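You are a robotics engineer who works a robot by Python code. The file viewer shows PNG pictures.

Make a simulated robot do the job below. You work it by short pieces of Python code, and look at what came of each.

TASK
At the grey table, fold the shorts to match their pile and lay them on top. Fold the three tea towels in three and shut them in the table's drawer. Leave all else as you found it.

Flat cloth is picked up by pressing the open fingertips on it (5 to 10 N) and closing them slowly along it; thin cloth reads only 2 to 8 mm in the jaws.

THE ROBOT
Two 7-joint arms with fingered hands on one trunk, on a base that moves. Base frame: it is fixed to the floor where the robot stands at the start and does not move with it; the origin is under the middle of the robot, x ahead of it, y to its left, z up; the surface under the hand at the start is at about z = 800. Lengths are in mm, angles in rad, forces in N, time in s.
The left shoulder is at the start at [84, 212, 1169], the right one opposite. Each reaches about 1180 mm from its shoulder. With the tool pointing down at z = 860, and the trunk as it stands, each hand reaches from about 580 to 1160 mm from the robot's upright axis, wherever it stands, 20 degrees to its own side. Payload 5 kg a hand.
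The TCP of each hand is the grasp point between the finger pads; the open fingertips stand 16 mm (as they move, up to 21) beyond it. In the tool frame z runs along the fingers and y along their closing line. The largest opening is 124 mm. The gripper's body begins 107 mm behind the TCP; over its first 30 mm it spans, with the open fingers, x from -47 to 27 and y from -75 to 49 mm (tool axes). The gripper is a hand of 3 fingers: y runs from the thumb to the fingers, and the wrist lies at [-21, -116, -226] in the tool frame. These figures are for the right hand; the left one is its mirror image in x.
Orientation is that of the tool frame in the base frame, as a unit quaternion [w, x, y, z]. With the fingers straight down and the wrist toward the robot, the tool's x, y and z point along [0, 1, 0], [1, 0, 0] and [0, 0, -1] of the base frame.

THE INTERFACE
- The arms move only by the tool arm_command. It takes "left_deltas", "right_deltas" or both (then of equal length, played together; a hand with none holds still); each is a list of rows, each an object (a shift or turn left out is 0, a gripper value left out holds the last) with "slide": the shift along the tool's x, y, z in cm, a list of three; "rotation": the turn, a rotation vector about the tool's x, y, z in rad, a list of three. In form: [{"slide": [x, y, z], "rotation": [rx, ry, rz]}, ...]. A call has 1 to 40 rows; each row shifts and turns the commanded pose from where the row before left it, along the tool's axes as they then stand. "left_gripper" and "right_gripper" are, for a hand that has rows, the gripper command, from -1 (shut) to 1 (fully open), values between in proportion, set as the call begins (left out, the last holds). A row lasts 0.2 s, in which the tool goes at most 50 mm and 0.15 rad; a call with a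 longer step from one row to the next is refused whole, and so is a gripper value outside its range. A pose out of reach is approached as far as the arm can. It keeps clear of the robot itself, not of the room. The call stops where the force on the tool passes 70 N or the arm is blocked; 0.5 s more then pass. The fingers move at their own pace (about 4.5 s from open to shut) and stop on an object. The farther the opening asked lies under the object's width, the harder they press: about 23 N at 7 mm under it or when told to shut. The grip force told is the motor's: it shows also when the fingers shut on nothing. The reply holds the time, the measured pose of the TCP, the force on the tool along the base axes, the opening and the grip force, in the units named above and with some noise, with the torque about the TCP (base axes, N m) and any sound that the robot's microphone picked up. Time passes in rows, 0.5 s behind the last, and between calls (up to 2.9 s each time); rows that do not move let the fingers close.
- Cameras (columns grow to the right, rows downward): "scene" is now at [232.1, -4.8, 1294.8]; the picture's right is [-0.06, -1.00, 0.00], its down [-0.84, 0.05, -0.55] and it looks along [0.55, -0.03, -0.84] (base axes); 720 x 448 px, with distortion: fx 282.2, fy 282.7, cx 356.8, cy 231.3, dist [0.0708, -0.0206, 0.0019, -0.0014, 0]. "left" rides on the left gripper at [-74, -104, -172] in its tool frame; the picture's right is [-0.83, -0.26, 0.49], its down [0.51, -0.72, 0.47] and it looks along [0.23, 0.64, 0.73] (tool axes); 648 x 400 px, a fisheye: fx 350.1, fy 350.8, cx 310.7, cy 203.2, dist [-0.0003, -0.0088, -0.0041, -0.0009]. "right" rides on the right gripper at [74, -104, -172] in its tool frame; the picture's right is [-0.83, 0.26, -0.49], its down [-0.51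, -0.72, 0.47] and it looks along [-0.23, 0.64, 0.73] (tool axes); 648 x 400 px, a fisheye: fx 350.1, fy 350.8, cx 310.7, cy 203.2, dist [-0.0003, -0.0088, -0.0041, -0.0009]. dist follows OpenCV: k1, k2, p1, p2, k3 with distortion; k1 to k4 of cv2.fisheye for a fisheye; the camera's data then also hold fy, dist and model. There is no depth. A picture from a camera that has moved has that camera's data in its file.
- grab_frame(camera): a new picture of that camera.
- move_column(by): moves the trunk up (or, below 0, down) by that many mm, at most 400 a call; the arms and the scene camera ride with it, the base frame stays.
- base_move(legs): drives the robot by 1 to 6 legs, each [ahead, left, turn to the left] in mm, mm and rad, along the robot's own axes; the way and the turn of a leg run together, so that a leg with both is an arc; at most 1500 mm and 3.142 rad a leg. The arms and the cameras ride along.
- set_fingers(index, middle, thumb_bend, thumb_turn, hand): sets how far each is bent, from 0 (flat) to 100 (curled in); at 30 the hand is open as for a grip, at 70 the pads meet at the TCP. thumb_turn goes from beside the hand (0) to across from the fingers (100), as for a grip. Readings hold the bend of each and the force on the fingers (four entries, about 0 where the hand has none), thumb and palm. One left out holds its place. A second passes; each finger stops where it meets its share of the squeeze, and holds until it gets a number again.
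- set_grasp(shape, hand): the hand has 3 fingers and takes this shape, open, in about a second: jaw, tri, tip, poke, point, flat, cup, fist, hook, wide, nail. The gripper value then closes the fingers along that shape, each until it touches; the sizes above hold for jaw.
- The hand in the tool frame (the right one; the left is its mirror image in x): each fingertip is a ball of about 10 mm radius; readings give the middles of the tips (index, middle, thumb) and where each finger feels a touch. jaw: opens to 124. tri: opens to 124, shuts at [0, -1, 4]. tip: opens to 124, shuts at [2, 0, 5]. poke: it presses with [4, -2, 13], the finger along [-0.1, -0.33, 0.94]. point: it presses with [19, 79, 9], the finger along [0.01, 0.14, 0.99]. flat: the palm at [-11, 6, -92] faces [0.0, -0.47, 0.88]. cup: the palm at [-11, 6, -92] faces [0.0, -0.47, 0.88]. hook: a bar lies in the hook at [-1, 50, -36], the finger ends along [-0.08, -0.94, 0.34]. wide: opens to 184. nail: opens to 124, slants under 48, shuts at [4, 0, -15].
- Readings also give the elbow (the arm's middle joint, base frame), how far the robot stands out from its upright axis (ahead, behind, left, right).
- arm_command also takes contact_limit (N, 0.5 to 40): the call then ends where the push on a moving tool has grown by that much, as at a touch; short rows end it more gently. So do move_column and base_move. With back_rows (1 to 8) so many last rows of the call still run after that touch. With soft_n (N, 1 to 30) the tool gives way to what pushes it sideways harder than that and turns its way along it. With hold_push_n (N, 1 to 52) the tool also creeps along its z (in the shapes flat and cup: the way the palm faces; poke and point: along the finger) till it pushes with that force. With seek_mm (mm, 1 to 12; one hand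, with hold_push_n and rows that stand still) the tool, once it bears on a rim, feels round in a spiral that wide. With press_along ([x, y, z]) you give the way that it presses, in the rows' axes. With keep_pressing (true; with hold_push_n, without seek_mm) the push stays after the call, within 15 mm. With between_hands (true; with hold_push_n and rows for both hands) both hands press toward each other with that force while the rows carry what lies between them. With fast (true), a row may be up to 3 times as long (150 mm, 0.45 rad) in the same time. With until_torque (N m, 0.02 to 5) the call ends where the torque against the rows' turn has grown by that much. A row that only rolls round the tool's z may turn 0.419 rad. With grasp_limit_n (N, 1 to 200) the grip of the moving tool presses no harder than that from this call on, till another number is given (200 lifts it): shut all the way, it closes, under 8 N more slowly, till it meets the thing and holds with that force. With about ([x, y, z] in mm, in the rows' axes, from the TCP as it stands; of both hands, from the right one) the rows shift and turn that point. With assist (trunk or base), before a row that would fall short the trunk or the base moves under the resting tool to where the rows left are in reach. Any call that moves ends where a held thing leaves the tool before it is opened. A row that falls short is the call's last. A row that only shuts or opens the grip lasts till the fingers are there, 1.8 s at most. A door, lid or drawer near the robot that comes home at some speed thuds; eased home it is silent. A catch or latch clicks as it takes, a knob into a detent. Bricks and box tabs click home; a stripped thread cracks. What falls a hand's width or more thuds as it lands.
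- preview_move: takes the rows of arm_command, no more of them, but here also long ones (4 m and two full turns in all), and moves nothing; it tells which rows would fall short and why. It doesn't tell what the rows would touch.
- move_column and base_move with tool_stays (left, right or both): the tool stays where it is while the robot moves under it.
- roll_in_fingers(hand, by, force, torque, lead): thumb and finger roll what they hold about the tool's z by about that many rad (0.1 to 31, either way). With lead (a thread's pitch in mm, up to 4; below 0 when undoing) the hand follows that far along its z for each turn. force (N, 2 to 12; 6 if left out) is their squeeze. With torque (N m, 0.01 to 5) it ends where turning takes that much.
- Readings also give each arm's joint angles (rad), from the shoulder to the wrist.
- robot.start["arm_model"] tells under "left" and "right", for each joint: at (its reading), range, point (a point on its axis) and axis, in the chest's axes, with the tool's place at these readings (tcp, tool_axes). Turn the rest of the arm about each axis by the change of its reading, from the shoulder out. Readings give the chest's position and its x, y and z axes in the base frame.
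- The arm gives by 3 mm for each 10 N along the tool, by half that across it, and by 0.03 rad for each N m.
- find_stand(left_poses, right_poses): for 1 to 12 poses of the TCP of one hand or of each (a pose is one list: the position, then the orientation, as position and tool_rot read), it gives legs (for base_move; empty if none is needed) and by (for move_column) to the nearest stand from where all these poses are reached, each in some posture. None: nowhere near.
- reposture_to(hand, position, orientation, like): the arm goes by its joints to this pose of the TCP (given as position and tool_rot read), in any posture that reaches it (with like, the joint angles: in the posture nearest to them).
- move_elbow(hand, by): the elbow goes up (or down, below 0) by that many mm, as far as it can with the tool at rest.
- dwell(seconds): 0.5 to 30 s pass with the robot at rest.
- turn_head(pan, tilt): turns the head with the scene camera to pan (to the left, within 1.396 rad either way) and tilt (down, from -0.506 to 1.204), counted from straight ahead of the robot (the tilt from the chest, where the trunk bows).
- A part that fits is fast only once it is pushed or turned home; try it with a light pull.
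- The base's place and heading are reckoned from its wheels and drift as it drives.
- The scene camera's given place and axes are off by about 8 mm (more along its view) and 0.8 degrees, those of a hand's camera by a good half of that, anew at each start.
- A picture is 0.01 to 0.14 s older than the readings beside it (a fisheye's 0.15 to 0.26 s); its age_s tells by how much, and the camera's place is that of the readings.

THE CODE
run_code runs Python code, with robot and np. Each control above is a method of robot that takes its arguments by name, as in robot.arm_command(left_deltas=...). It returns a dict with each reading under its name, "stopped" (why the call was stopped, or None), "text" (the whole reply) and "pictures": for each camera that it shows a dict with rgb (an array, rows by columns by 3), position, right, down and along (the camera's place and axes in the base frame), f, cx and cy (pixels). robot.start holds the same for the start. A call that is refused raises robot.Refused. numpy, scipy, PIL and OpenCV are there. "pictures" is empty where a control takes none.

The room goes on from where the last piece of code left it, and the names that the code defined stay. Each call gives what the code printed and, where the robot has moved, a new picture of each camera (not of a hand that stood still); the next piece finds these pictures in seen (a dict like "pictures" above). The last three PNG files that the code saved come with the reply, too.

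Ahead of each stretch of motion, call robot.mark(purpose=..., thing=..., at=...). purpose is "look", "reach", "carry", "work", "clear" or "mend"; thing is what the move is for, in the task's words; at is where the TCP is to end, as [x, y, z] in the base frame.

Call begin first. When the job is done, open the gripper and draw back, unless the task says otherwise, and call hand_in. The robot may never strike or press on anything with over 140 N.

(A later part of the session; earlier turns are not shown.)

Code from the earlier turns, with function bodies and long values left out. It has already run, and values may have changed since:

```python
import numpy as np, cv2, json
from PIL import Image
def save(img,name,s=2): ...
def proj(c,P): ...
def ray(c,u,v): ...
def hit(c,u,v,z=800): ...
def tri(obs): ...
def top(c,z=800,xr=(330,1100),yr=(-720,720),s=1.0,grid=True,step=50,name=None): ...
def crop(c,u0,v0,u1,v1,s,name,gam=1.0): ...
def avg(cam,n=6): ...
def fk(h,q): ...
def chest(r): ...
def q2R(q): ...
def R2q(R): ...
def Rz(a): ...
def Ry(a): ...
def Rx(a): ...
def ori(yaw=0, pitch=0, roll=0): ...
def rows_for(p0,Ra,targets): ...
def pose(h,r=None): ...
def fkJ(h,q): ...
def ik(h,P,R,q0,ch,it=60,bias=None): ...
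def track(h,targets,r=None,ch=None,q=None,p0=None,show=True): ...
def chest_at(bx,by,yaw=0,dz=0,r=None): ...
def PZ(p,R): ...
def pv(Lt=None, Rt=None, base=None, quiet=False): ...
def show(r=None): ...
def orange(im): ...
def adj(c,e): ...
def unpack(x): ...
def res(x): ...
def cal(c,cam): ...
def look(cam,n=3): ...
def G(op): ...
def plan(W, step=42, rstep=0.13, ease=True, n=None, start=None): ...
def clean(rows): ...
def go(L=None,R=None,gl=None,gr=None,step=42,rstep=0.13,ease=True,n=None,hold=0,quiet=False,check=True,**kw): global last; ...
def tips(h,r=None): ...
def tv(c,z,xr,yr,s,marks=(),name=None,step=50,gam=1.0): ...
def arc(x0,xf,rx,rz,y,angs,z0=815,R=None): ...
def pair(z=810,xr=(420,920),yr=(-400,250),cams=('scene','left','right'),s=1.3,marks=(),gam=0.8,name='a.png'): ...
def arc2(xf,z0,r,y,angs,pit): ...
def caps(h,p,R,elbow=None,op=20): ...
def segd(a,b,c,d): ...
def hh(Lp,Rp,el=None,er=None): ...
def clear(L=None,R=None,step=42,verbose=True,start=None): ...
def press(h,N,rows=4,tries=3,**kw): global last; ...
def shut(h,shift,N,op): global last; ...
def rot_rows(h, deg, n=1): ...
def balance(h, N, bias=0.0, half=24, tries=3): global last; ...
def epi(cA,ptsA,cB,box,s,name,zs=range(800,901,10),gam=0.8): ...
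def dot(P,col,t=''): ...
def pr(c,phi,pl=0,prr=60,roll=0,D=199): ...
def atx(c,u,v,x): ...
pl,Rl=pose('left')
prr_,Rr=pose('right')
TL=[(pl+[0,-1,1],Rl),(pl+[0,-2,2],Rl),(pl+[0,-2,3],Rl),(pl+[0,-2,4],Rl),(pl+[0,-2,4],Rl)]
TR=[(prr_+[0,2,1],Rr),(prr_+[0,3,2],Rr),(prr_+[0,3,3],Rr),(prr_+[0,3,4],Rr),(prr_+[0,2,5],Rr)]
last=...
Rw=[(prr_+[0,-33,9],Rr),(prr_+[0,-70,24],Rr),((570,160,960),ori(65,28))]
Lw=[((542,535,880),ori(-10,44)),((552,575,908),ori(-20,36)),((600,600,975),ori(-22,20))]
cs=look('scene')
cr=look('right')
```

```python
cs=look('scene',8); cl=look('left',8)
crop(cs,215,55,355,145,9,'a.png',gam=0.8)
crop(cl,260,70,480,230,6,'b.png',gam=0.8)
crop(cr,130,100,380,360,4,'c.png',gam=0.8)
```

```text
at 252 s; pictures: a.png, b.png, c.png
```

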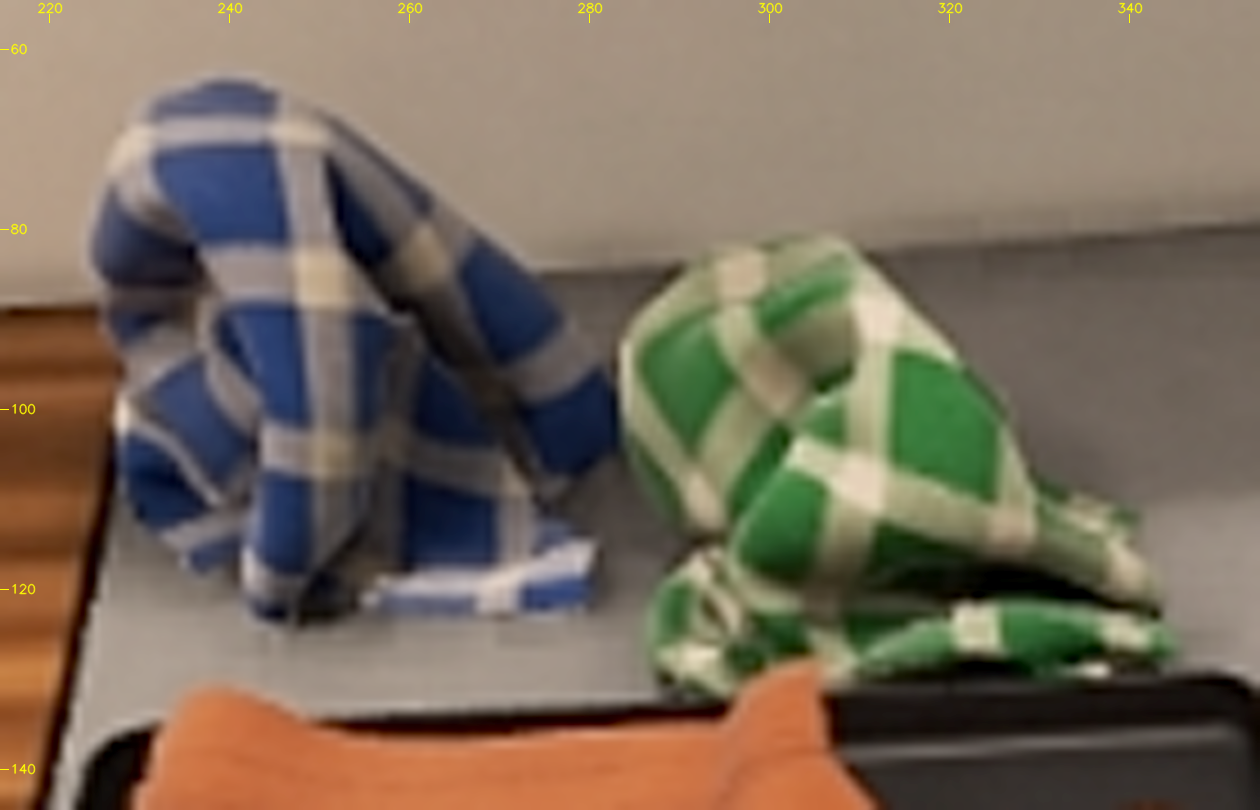

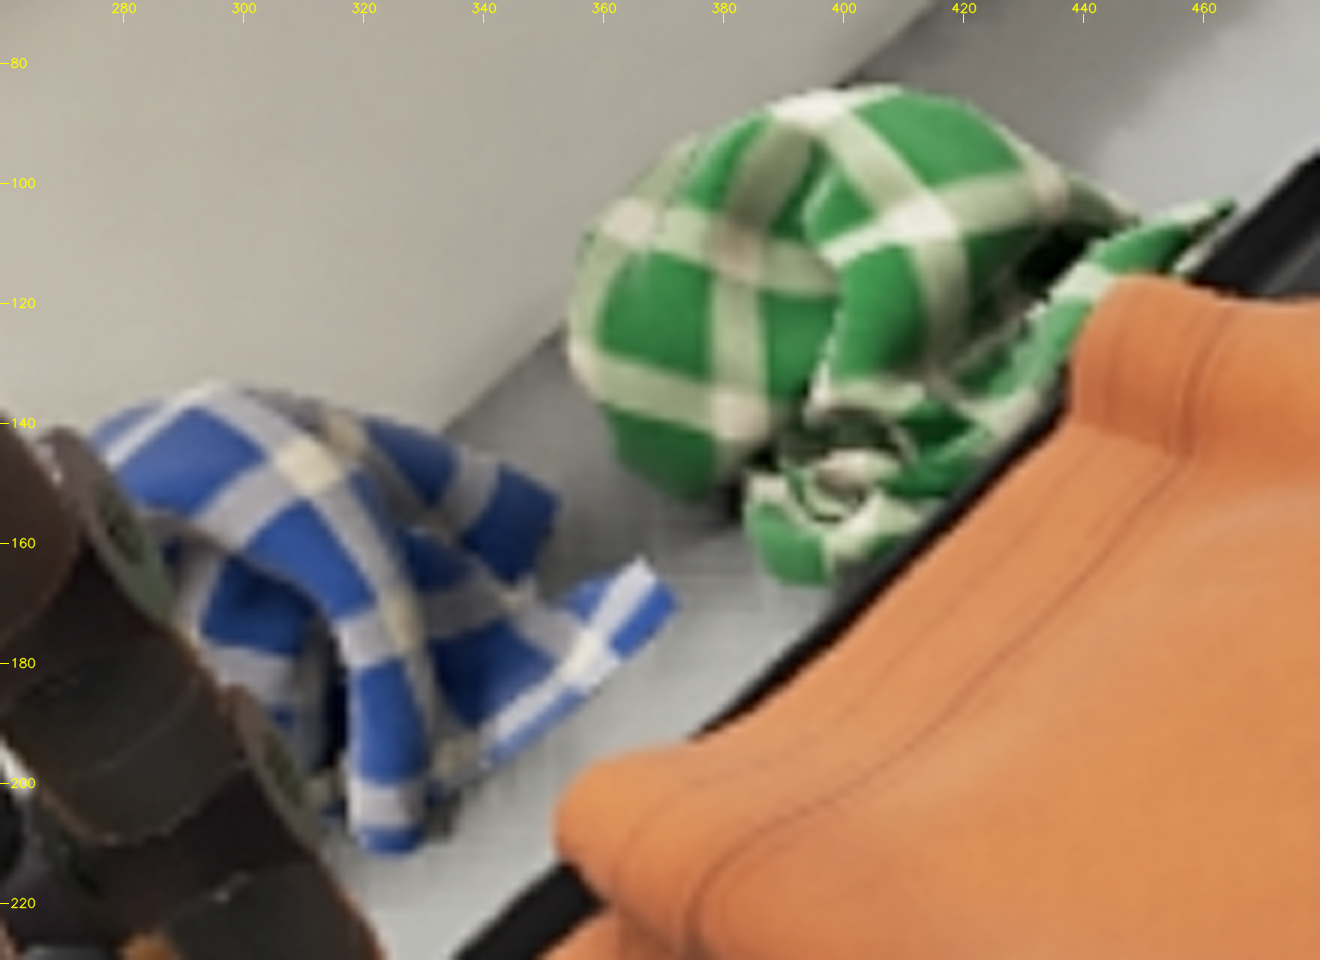

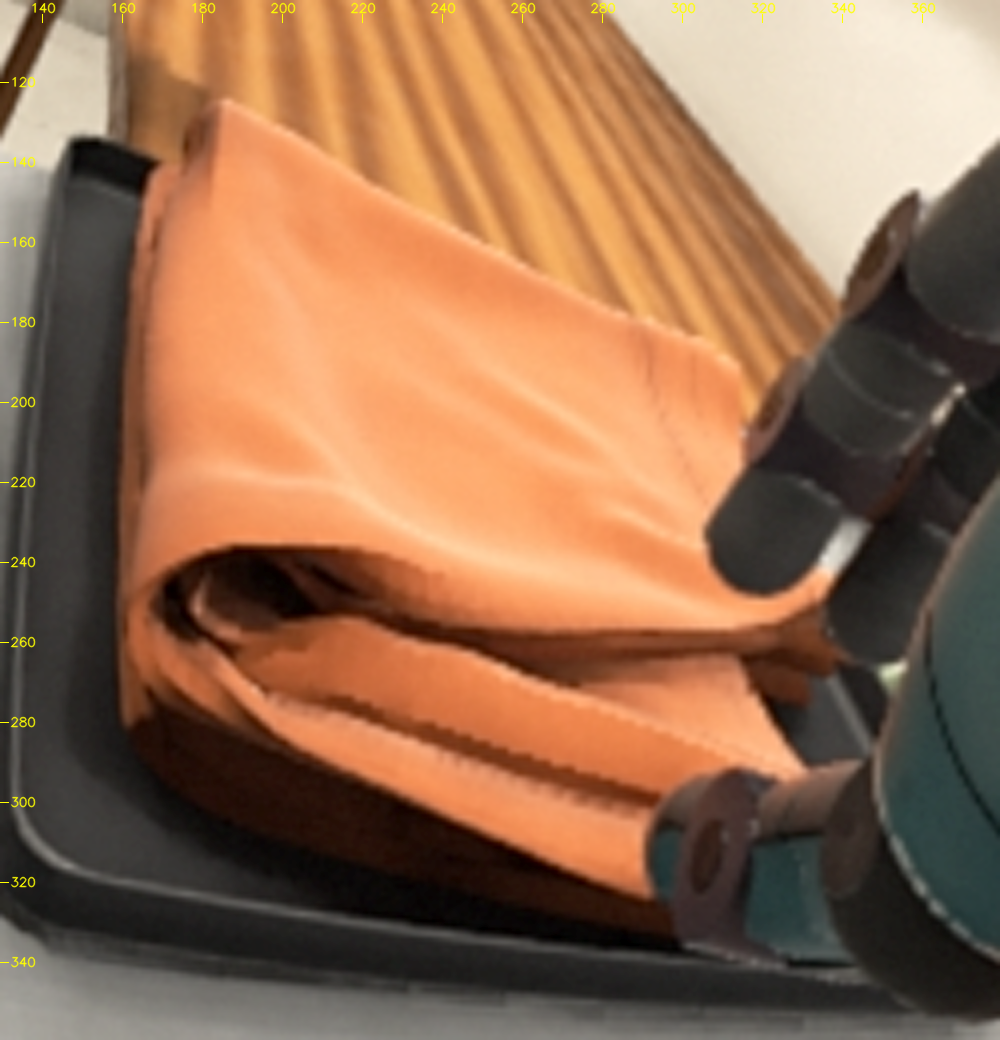

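```python
def onfront(c,u,v,off=0):
    d=ray(c,u,v); n=np.array([1,0.04,0]); p0=np.array([461+off,-30,0])
    return c['position']+d*np.dot(p0-c['position'],n)/np.dot(d,n)
crop(cs,300,220,620,310,4,'a.png',gam=0.6)
for p in [(325,266),(328,284),(400,277),(400,259),(400,252)]: print(p,onfront(cs,*p))
print('blue corner',tri([(cs,280,122),(cl,372,170)]),tri([(cs,280.5,114.5),(cl,367,162)]),tri([(cs,256,122),(cl,341,196)]),tri([(cs,246,123),(cl,323,212)]))
print('blue cross',tri([(cs,270,120.5),(cl,357,178)]),tri([(cs,251,85),(cl,312,147)]),tri([(cs,252,106),(cl,325,172)]),tri([(cs,248,69),(cl,296,136)]))
print('blue 2',tri([(cs,283,104),(cl,352,152)]),tri([(cs,276,110),(cl,346,166)]))
print('green corner',tri([(cs,345,125),(cl,465,104)]),tri([(cs,343,121),(cl,449,106)]))
print('green cross',tri([(cs,310,108),(cl,413,106)]),tri([(cs,312,90),(cl,395,88)]),tri([(cs,327,112),(cl,434,101)]))
print(robot.start['text'][:1500])
```

```text
(325, 266) [447.4 309.4 770.5]
(328, 284) [447.4 310.9 683.3]
(400, 277) [454.4 134.7 668.5]
(400, 259) [454.  145.2 758.6]
(400, 252) [453.9 148.7 788.7]
blue corner (array([927.9, 420.9, 805.2]), [0.9, 0.9]) (array([941.4, 416.5, 818. ]), [1.1, 1.1]) (array([932.7, 490.3, 805.8]), [0.6, 0.6]) (array([958.4, 527.6, 789.4]), [1.9, 1.9])
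blue cross (array([932.9, 449.3, 809.4]), [1.7, 1.7]) (array([955.1, 476.7, 898.8]), [0.8, 0.8]) (array([935.2, 487.2, 855.5]), [2.6, 2.6]) (array([991.5, 480.2, 920.7]), [2.6, 2.6])
blue 2 (array([994.9, 411.4, 821.9]), [1.6, 1.6]) (array([992.6, 436.3, 807.5]), [3.5, 3.5])
green corner (array([863.8, 231.9, 819.7]), [3.5, 3.5]) (array([903. , 235.4, 810.9]), [0.3, 0.3])
green cross (array([874.3, 322.9, 873.7]), [0.1, 0.1]) (array([913.5, 313.1, 900.2]), [0.1, 0.1]) (array([879.2, 278.8, 854.4]), [1.9, 1.9])
time: 0.0
left_position: [627.7, 290.9, 913.8]
left_tool_rot: [-0.002, 0.707, 0.707, -0.002]
left_contact_force: [0.0, 0.0, 0.0]
left_torque: [0.0, 0.0, 0.0]
left_opening: 123.8
left_gripper_force: 0.1
left_shape: jaw
left_bend: [30.0, 30.0, 30.0, 97.0]
left_finger forces: [0.0, 0.0, 0.0, 0.1, 0.0, 0.0]
left_fingertips: [[-8.6, 70.9, 4.4], [16.4, 70.8, 4.2], [-0.1, -72.6, 1.9]]
left_joint angles: [0.991, 0.874, -0.244, 2.304, 0.756, -1.709, 0.688]
left_elbow: [248.1, 572.8, 898.9]
right_position: [650.4, -310.4, 921.4]
right_tool_rot: [-0.004, 0.708, 0.706, -0.003]
right_contact_force: [0.0, 0.0, 0.0]
right_torque: [0.0, 0.0, 0.0]
right_opening: 123.8
right_gripper_force: 0.1
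right_shape: jaw
right_bend: [30.0, 30.0, 30.0, 97.0]
right_finger forces: [0.1, 0.1, 0.0, 0.1, 0.1, 0.0]
right_fingertips: [[9.0, 70.9, 4.2], [-15.8, 72.3, 5.0], [0.3, -72.1, 0.9]]
right_joint angles: [0.977, 0.661, -0.075, 2.236, 0.649, -1.847, 0.461]
right_elbow: [271.9, -503.1, 837.0]
trunk travel left (down, up): [-362.0, 201.0]
robot x, y, heading: [0.7, 0.4, -0.002]
stands out: [750.0, 280.0, 670.0, 600.0]
chest position: [67.6, -0.2, 1179.3]
chest axes: [[0.8488, 0.0, -0.5287], [0.0, 1.0, 0.0], [0.5287, 0.0, 0.8488]]
head pan, tilt: [-0.063, 0.993]
at 252 s; pictures: a.png
```

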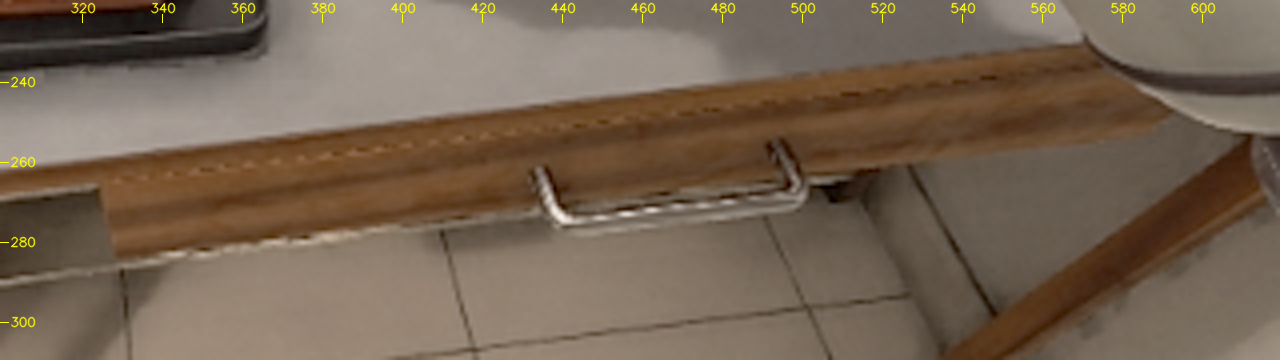

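```python
Lw=[((780,520,985),ori(5,10)),((920,420,935),ori(25,0))]
pv(Lw,None); clear(Lw,None)
robot.mark(purpose='reach',thing='blue tea towel',at=[920,420,935])
go(L=Lw,gl=G(26))
cs=look('scene',5); cl=look('left',5)
crop(cl,200,150,520,400,4,'a.png',gam=0.7)
V=pair(z=808,xr=(820,1080),yr=(300,580),name='b.png',cams=('scene','left'),s=3,marks=tips('left'))
```

```text
None every row is in reach
hand-hand min (236, 'cam/prox') at row 7 of 11 end (250, 'wrist/prox')
rows 11
t 255.1 stopped None base [-77.0, 279.6, -0.0] chest [-9.7, 280.4, 1178.8] out [1060.0, 280.0, 470.0, 600.0]
  left [919.6, 419.6, 935.3] F [0.1, -0.1, 0.1] open 26.2 gf 0.1 ff [0.0, 0.0, 0.0, 0.0, 0.0, 0.0] elbow [456.1, 654.9, 1220.1] q [2.264, 0.421, -1.841, 1.178, 1.14, -1.21, 1.326]
  right [570.6, 160.0, 959.9] F [-0.5, 0.1, -0.2] open 32.8 gf 0.0 ff [0.0, 0.0, 0.0, 0.0, 0.0, 0.0] elbow [199.1, -230.8, 845.9] q [1.004, 0.691, -0.215, 2.124, 1.463, -1.194, -0.407]
  >> ["left joints allow a turn about the tool's z of: [1.745, -1.222]"]
at 255 s; pictures: scene, left, a.png, b.png
```

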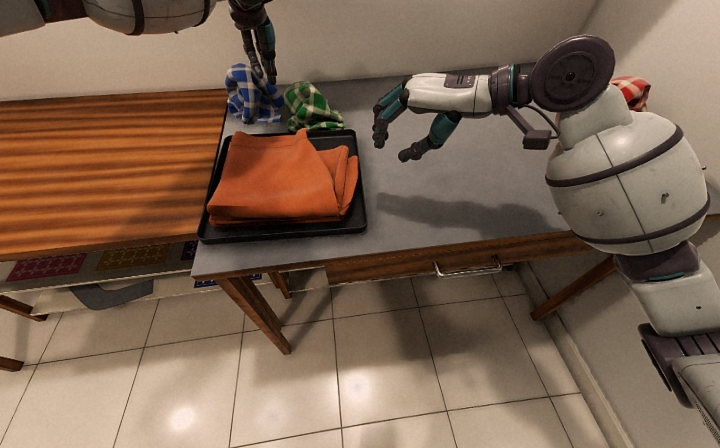

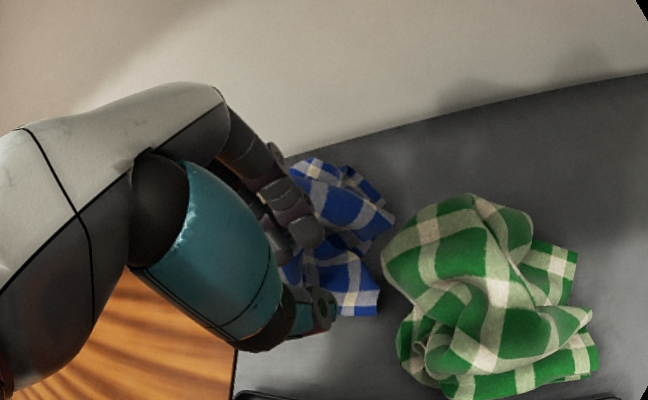

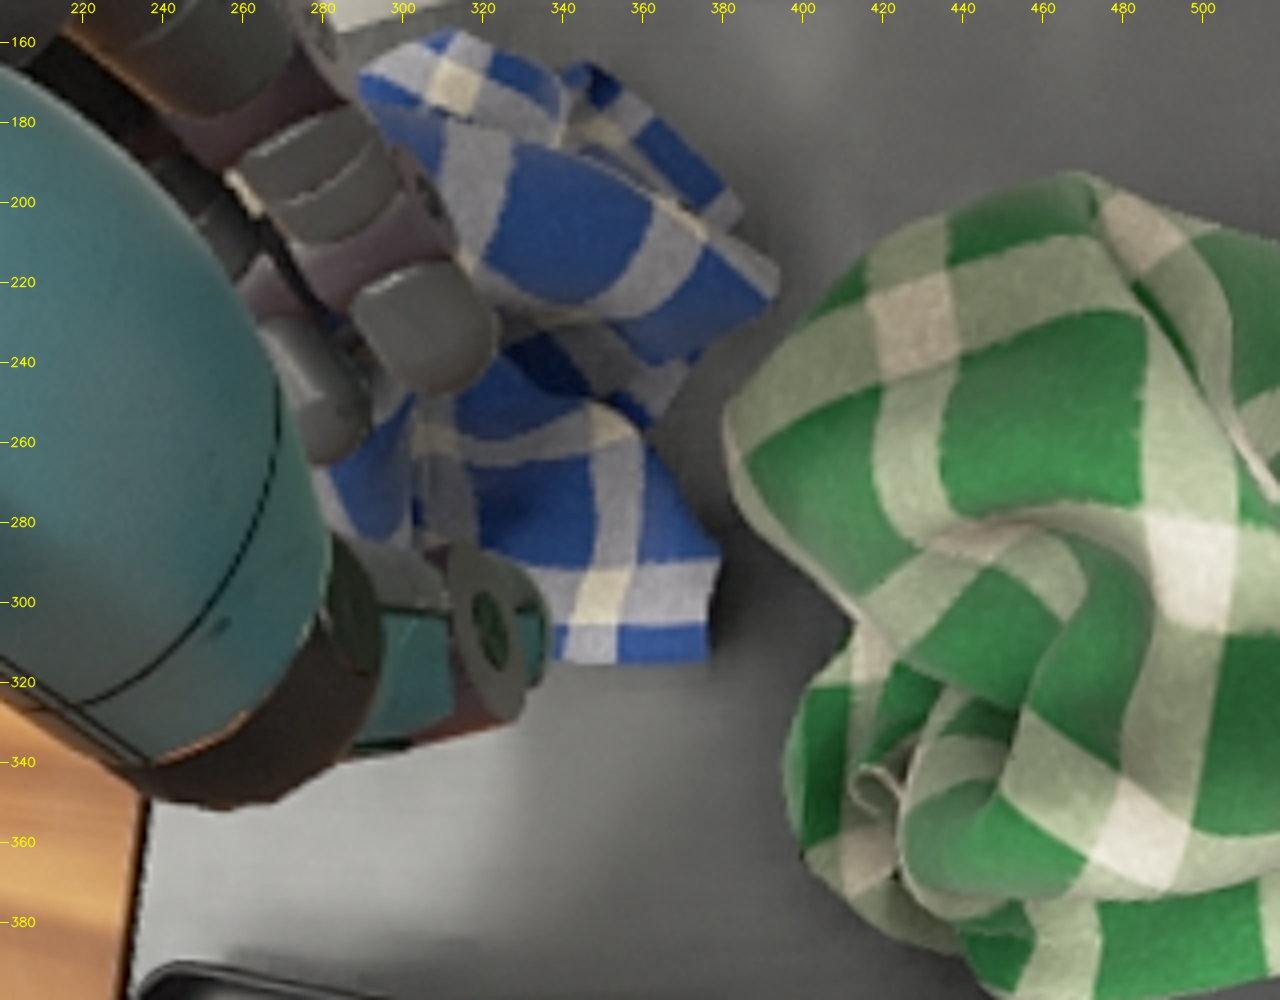

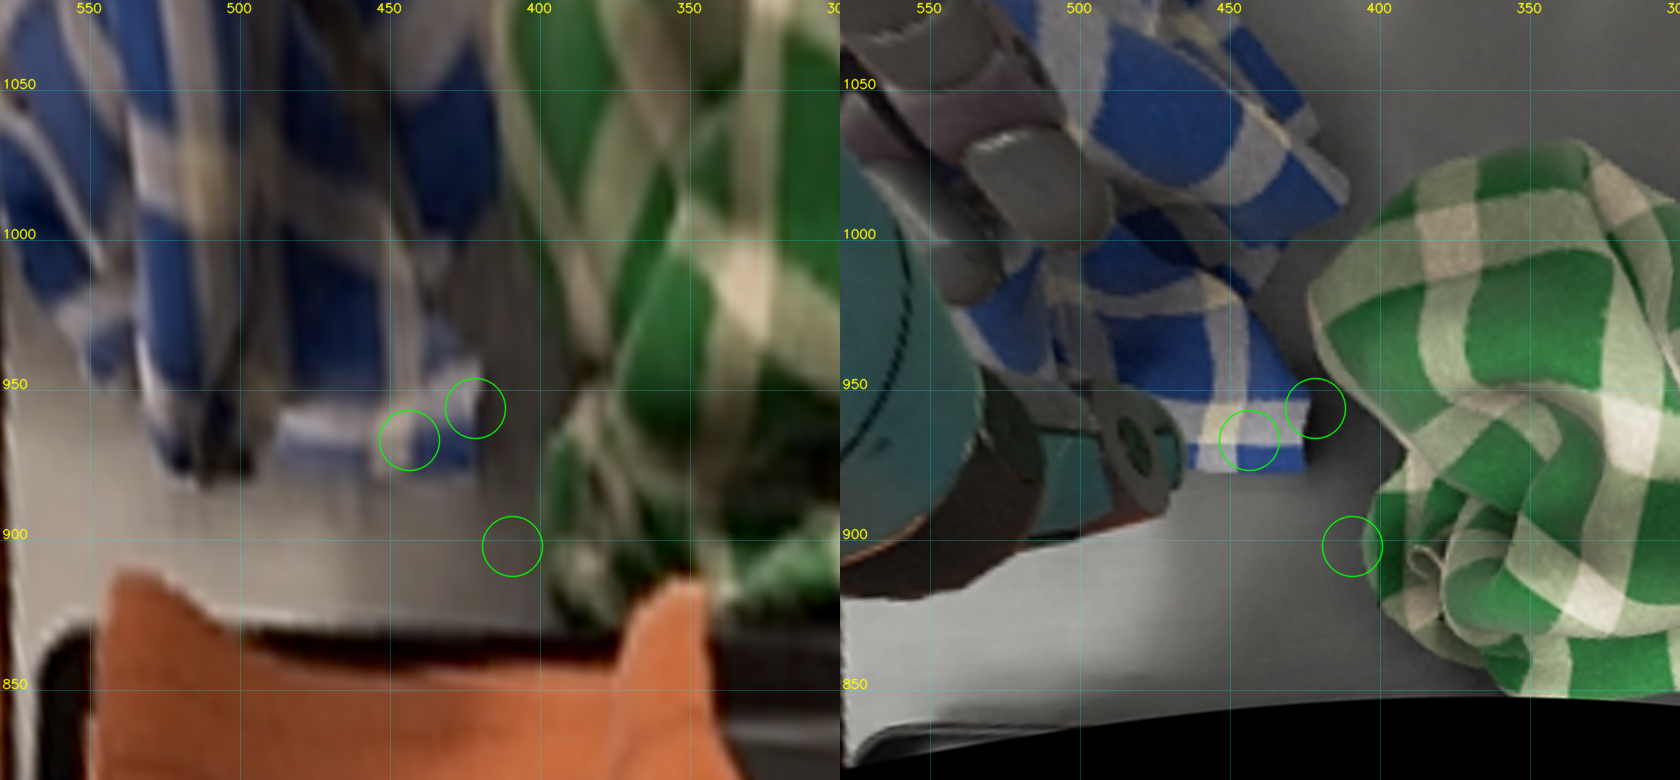

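```python
CLH=cl; CSH=cs
robot.mark(purpose='reach',thing='blue tea towel',at=[945,441,815])
go(L=[((936,435,860),ori(25,0)),((945,441,820),ori(25,0))],step=25,quiet=True)
print(last['left_position'],last['left_contact_force'])
balance('left',5,half=23)
cl=look('left')
crop(cl,220,170,470,400,4,'a.png',gam=0.6)
```

```text
[946.3, 440.8, 820.4] [-0.1, -0.3, 0.4]
press left F [-0.1, 0.3, 4.6] T [0.09, -0.08, 0.01] ff [0.1, 0.0, 0.0, 0.0, 0.1, 0.0] z 813.7
  load share 1.04 F 4.6
  load share 0.1 F 5.2
[[968.7 442.7 808.9]
 [959.3 464.3 809.2]
 [924.2 430.3 809.3]]
at 260 s; pictures: scene, left, a.png
```

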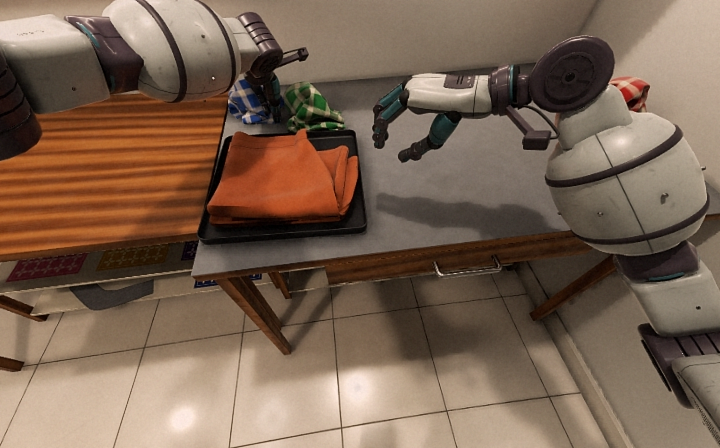

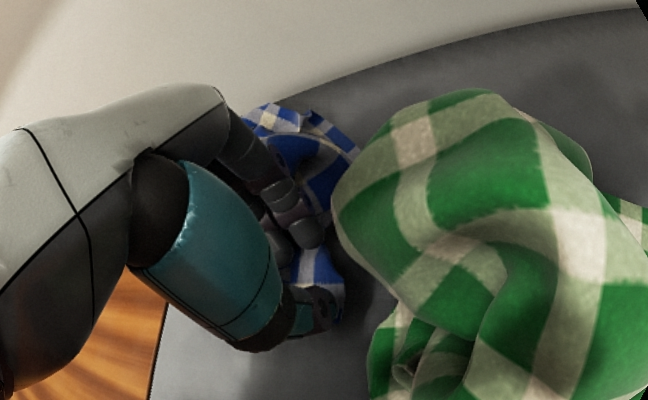

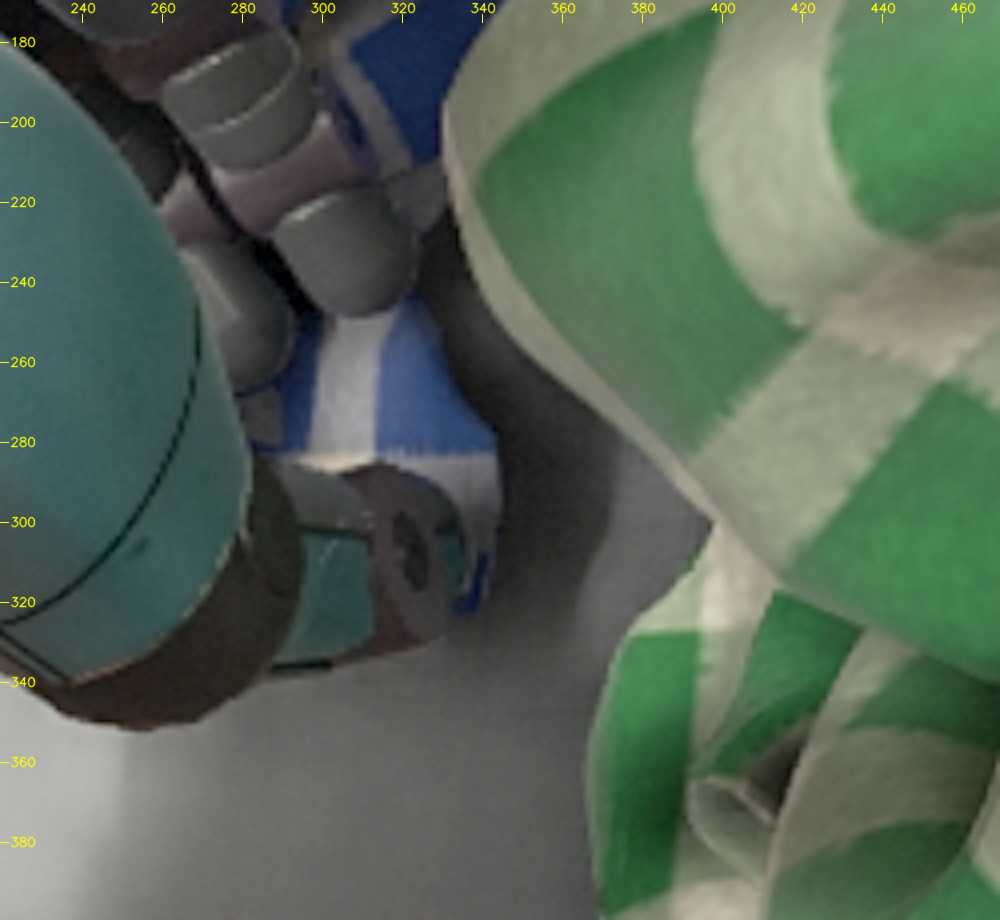

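```python
shut('left',10,5,26)
robot.mark(purpose='carry',thing='blue tea towel',at=[900,520,1050])
go(L=[((950,447,880),ori(25,5)),((905,510,1040),ori(10,35))],step=32)
cs=look('scene'); cl=look('left')
crop(cs,130,0,400,200,4,'a.png',gam=0.7)
```

```text
shut left [955.3, 444.4, 813.0] open 0.0 gf 23.2 F [0.6, -1.0, 3.3]
rows 10
t 264.9 stopped None base [-76.9, 279.6, -0.0] chest [-9.7, 279.9, 1179.5] out [1010.0, 280.0, 610.0, 600.0]
  left [904.7, 510.1, 1038.7] F [0.5, -0.2, -0.9] open 0.0 gf 2.7 ff [0.0, 0.0, 0.0, 0.0, 0.0, 0.0] elbow [371.0, 796.9, 1239.9] q [2.354, 0.763, -1.92, 1.667, 0.389, -1.009, 1.616]
  right [571.1, 159.9, 959.9] F [-0.4, 0.1, -0.3] open 32.8 gf 0.0 ff [0.0, 0.1, 0.1, 0.0, 0.1, 0.0] elbow [198.0, -231.0, 846.8] q [1.002, 0.691, -0.215, 2.124, 1.463, -1.194, -0.408]
  >> ["left joints allow a turn about the tool's z of: [0.873, -2.094]"]
at 268 s; pictures: scene, left, a.png
```

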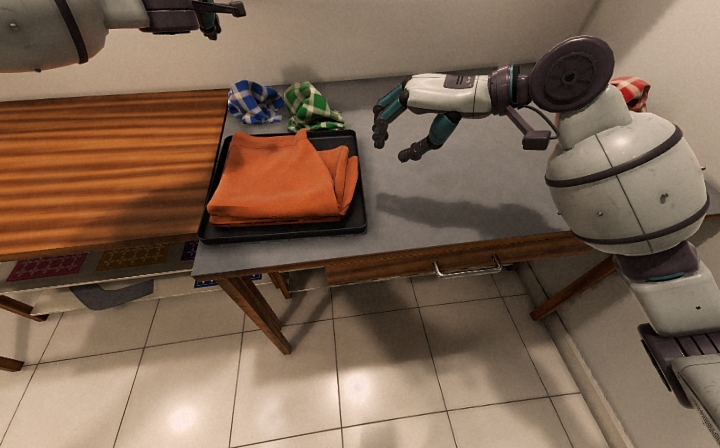

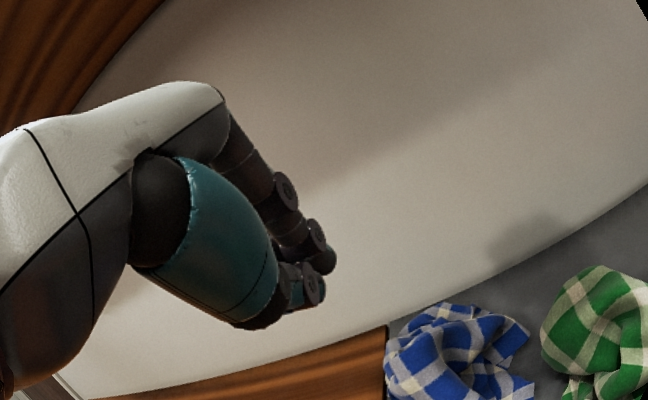

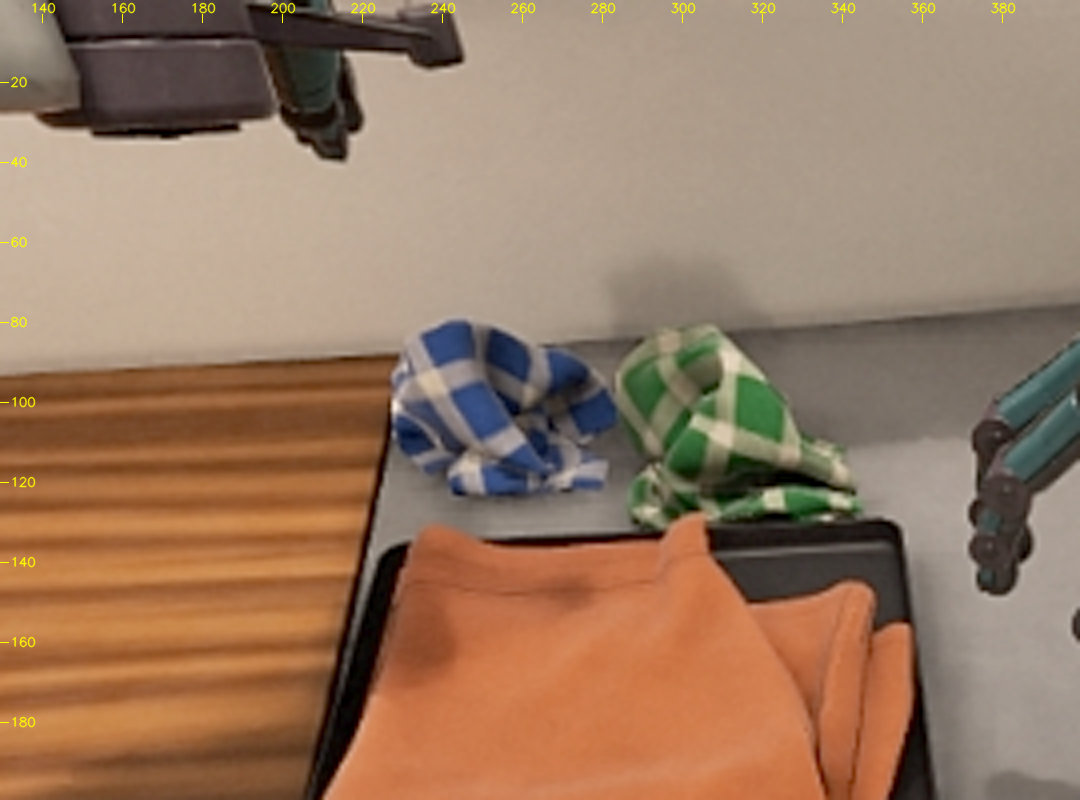

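```python
print(last['text'][-900:])
cs=look('scene',6); cl=look('left',6)
crop(cl,370,280,570,400,6,'a.png',gam=0.7)
crop(cs,215,65,305,135,12,'b.png',gam=0.7)
```

```text
.389, -1.009, 1.616]
left_elbow: [371.0, 796.9, 1239.9]
right_position: [571.1, 159.9, 959.9]
right_tool_rot: [0.05, 0.209, 0.947, 0.238]
right_contact_force: [-0.4, 0.1, -0.3]
right_torque: [0.04, -0.06, -0.06]
right_opening: 32.8
right_gripper_force: 0.0
right_shape: jaw
right_bend: [61.0, 61.0, 59.0, 100.0]
right_finger forces: [0.0, 0.1, 0.1, 0.0, 0.1, 0.0]
right_fingertips: [[7.9, 25.0, 4.8], [-15.0, 24.4, 4.0], [-0.1, -26.0, 3.3]]
right_joint angles: [1.002, 0.691, -0.215, 2.124, 1.463, -1.194, -0.408]
right_elbow: [198.0, -231.0, 846.8]
left joints allow a turn about the tool's z of: [0.873, -2.094]
trunk travel left (down, up): [-362.0, 201.0]
robot x, y, heading: [-76.9, 279.6, -0.0]
stands out: [1010.0, 280.0, 610.0, 600.0]
chest position: [-9.7, 279.9, 1179.5]
chest axes: [[0.8488, -0.002, -0.5287], [0.0023, 1.0, 0.0], [0.5287, -0.0012, 0.8488]]
head pan, tilt: [-0.098, 0.951]
at 269 s; pictures: a.png, b.png
```

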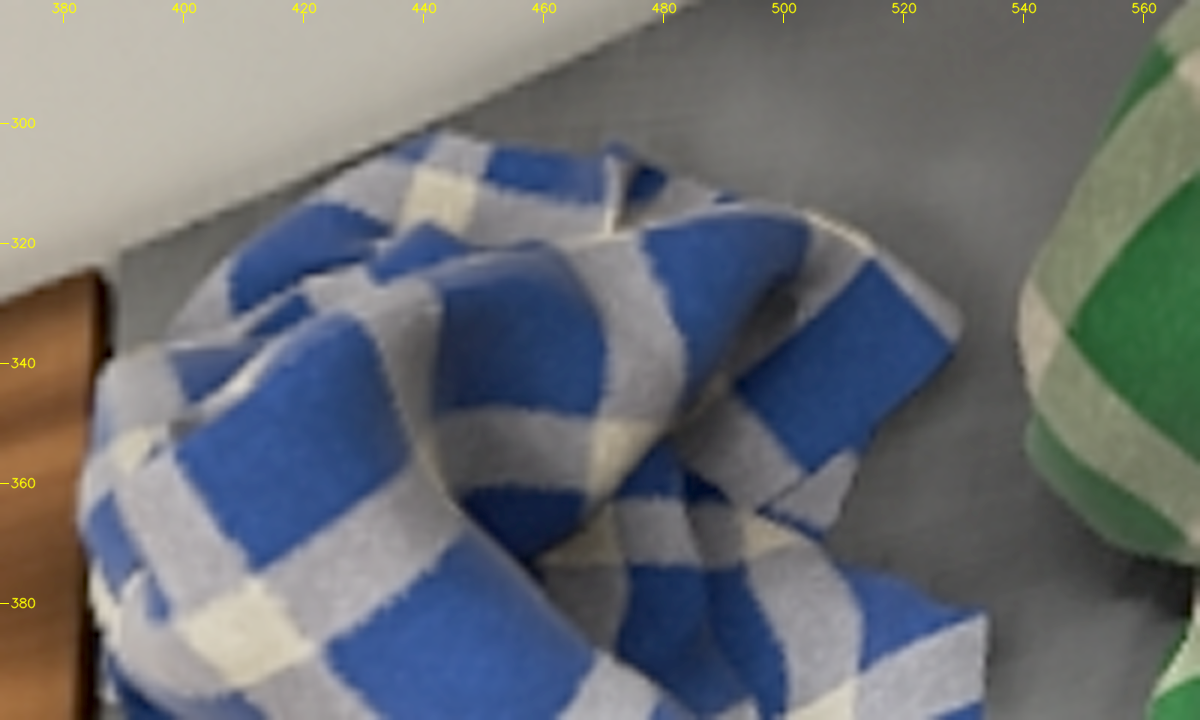

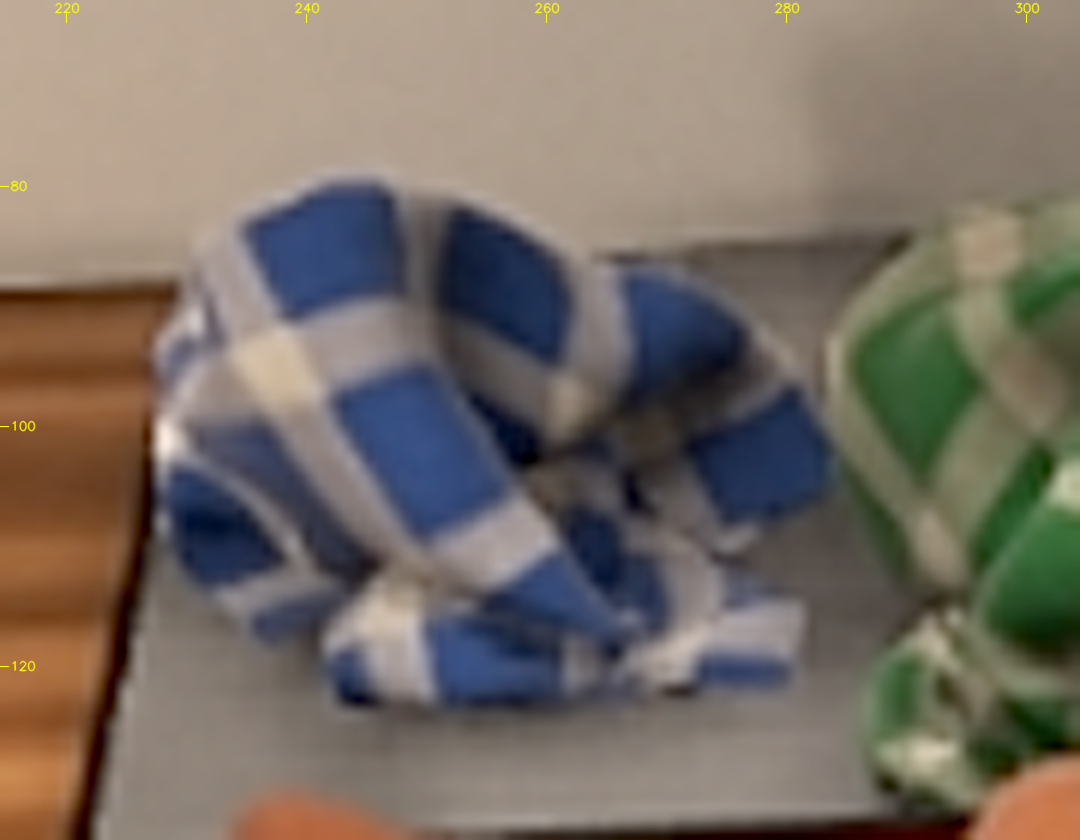

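```python
robot.mark(purpose='mend',thing='blue tea towel',at=[935,425,880])
go(L=[((915,440,950),ori(20,10)),((925,420,880),ori(20,0))],gl=G(28),step=35)
cs=look('scene',5); cl=look('left',5)
crop(cl,240,150,480,400,4,'a.png',gam=0.7)
V=pair(z=805,xr=(860,1060),yr=(360,560),name='b.png',cams=('scene','left'),s=4,marks=tips('left'))
```

```text
rows 8
t 270.9 stopped None base [-76.9, 279.6, -0.0] chest [-10.2, 280.2, 1180.7] out [1070.0, 280.0, 470.0, 600.0]
  left [923.5, 420.3, 879.6] F [-0.1, -0.1, 0.0] open 28.5 gf 0.1 ff [0.0, 0.0, 0.1, 0.0, 0.0, 0.0] elbow [457.0, 658.1, 1189.1] q [2.19, 0.428, -1.845, 1.162, 1.101, -1.107, 1.274]
  right [570.7, 160.1, 960.2] F [-0.4, 0.0, -0.3] open 32.8 gf 0.1 ff [0.0, 0.1, 0.0, 0.0, 0.1, 0.0] elbow [198.0, -231.0, 848.0] q [0.998, 0.691, -0.216, 2.124, 1.461, -1.192, -0.408]
  >> ["left joints allow a turn about the tool's z of: [1.745, -1.222]"]
at 271 s; pictures: scene, left, a.png, b.png
```

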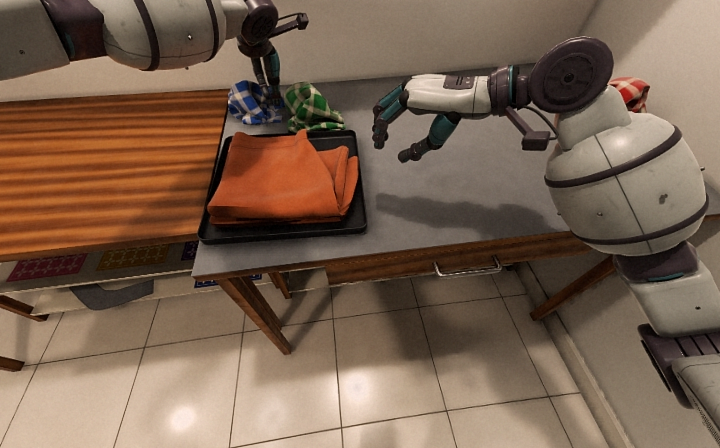

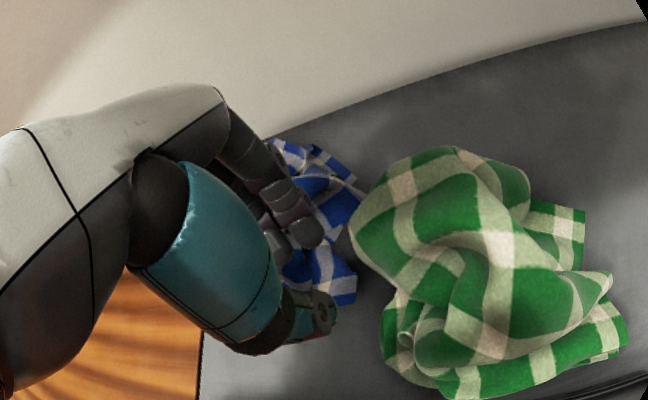

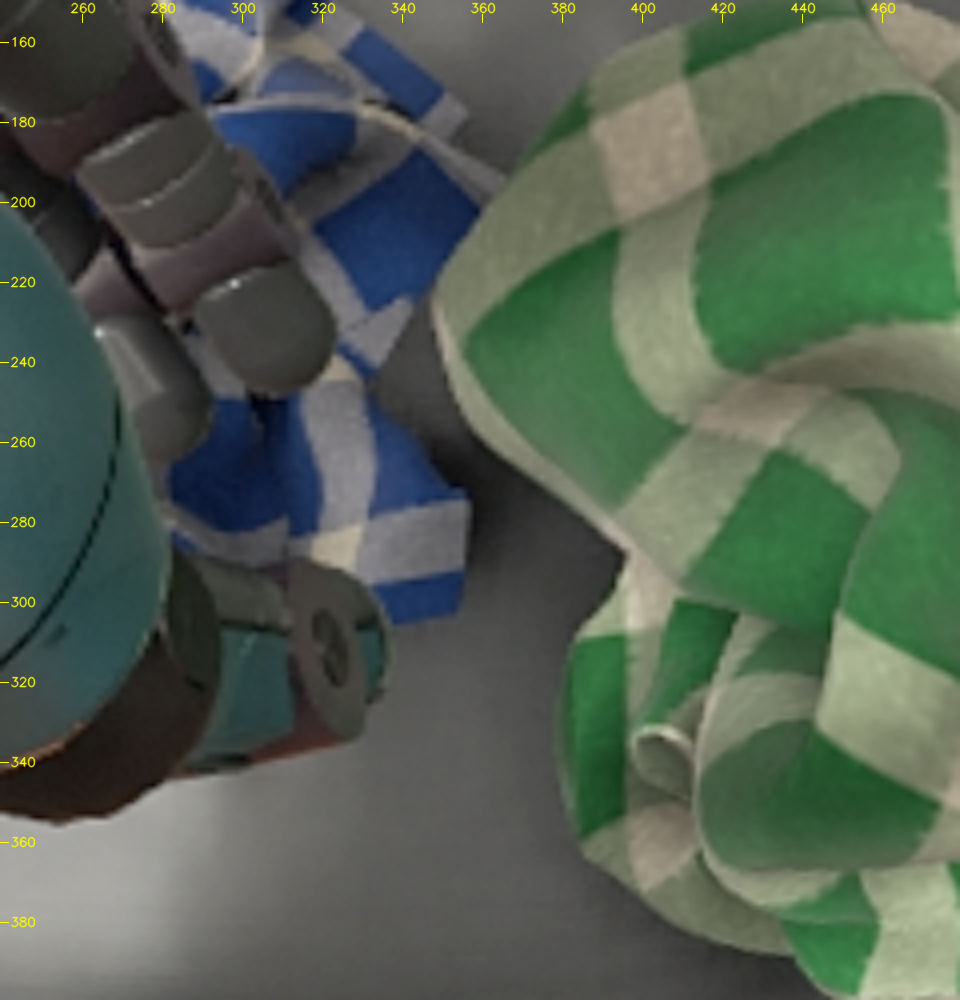

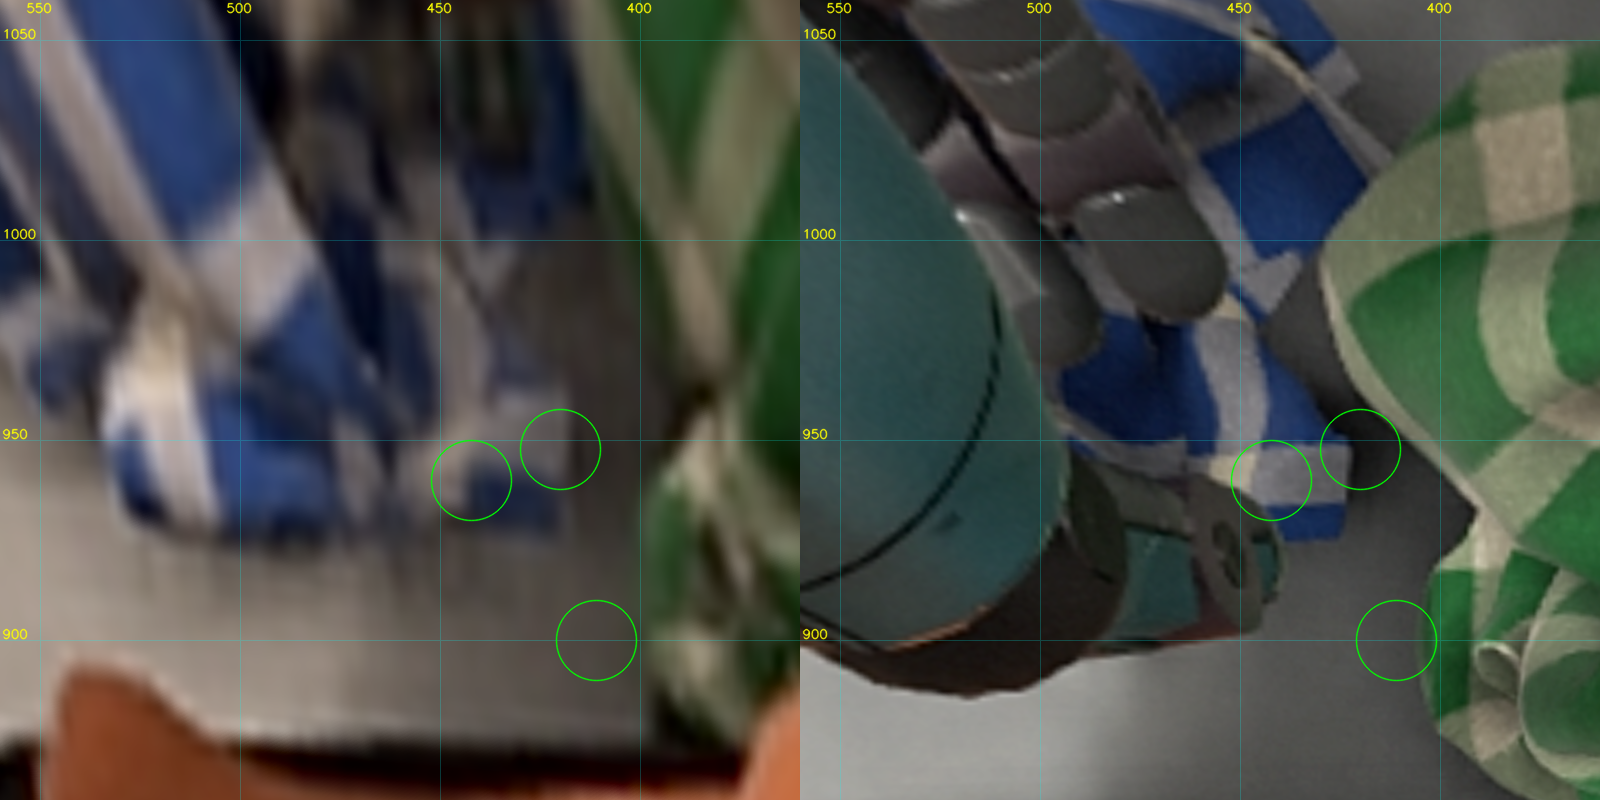

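```python
robot.mark(purpose='reach',thing='blue tea towel',at=[955,445,814])
go(L=[((945,438,850),ori(27,1)),((955,445,818),ori(28,1.5))],step=22,quiet=True)
balance('left',7,half=24)
c1=look('left')
shut('left',0,7,28)
print(last['left_torque'],last['left_finger forces'],last['left_fingertips'],last['left_bend'])
c2=look('left')
a=np.hstack([c['rgb'][190:370,240:400] for c in (c1,c2)])
Image.fromarray(cv2.resize((255*(a/255.)**0.6).astype(np.uint8),None,fx=5,fy=5,interpolation=cv2.INTER_CUBIC)).save('a.png')
```

```text
press left F [-0.6, -0.3, 5.0] T [0.14, -0.1, 0.01] ff [0.0, 0.0, 0.0, 0.0, 0.0, 0.0] z 815.6
  load share 1.28 F 5.0
  load share 0.92 F 6.4
  load share -1.13 F 7.0
[[975.3 445.4 809.6]
 [968.3 468.3 810.7]
 [940.8 436.6 809. ]]
shut left [956.7, 444.6, 812.5] open 1.2 gf 22.6 F [0.5, 0.8, 7.8]
[0.01, -0.06, 0.04] [0.0, 0.0, 0.1, 0.0, 0.1, 0.0] [[-7.6, 7.5, 4.4], [15.3, 3.7, 1.9], [2.9, -5.6, 1.1]] [70.0, 72.0, 70.0, 100.0]
at 281 s; pictures: scene, left, a.png
```

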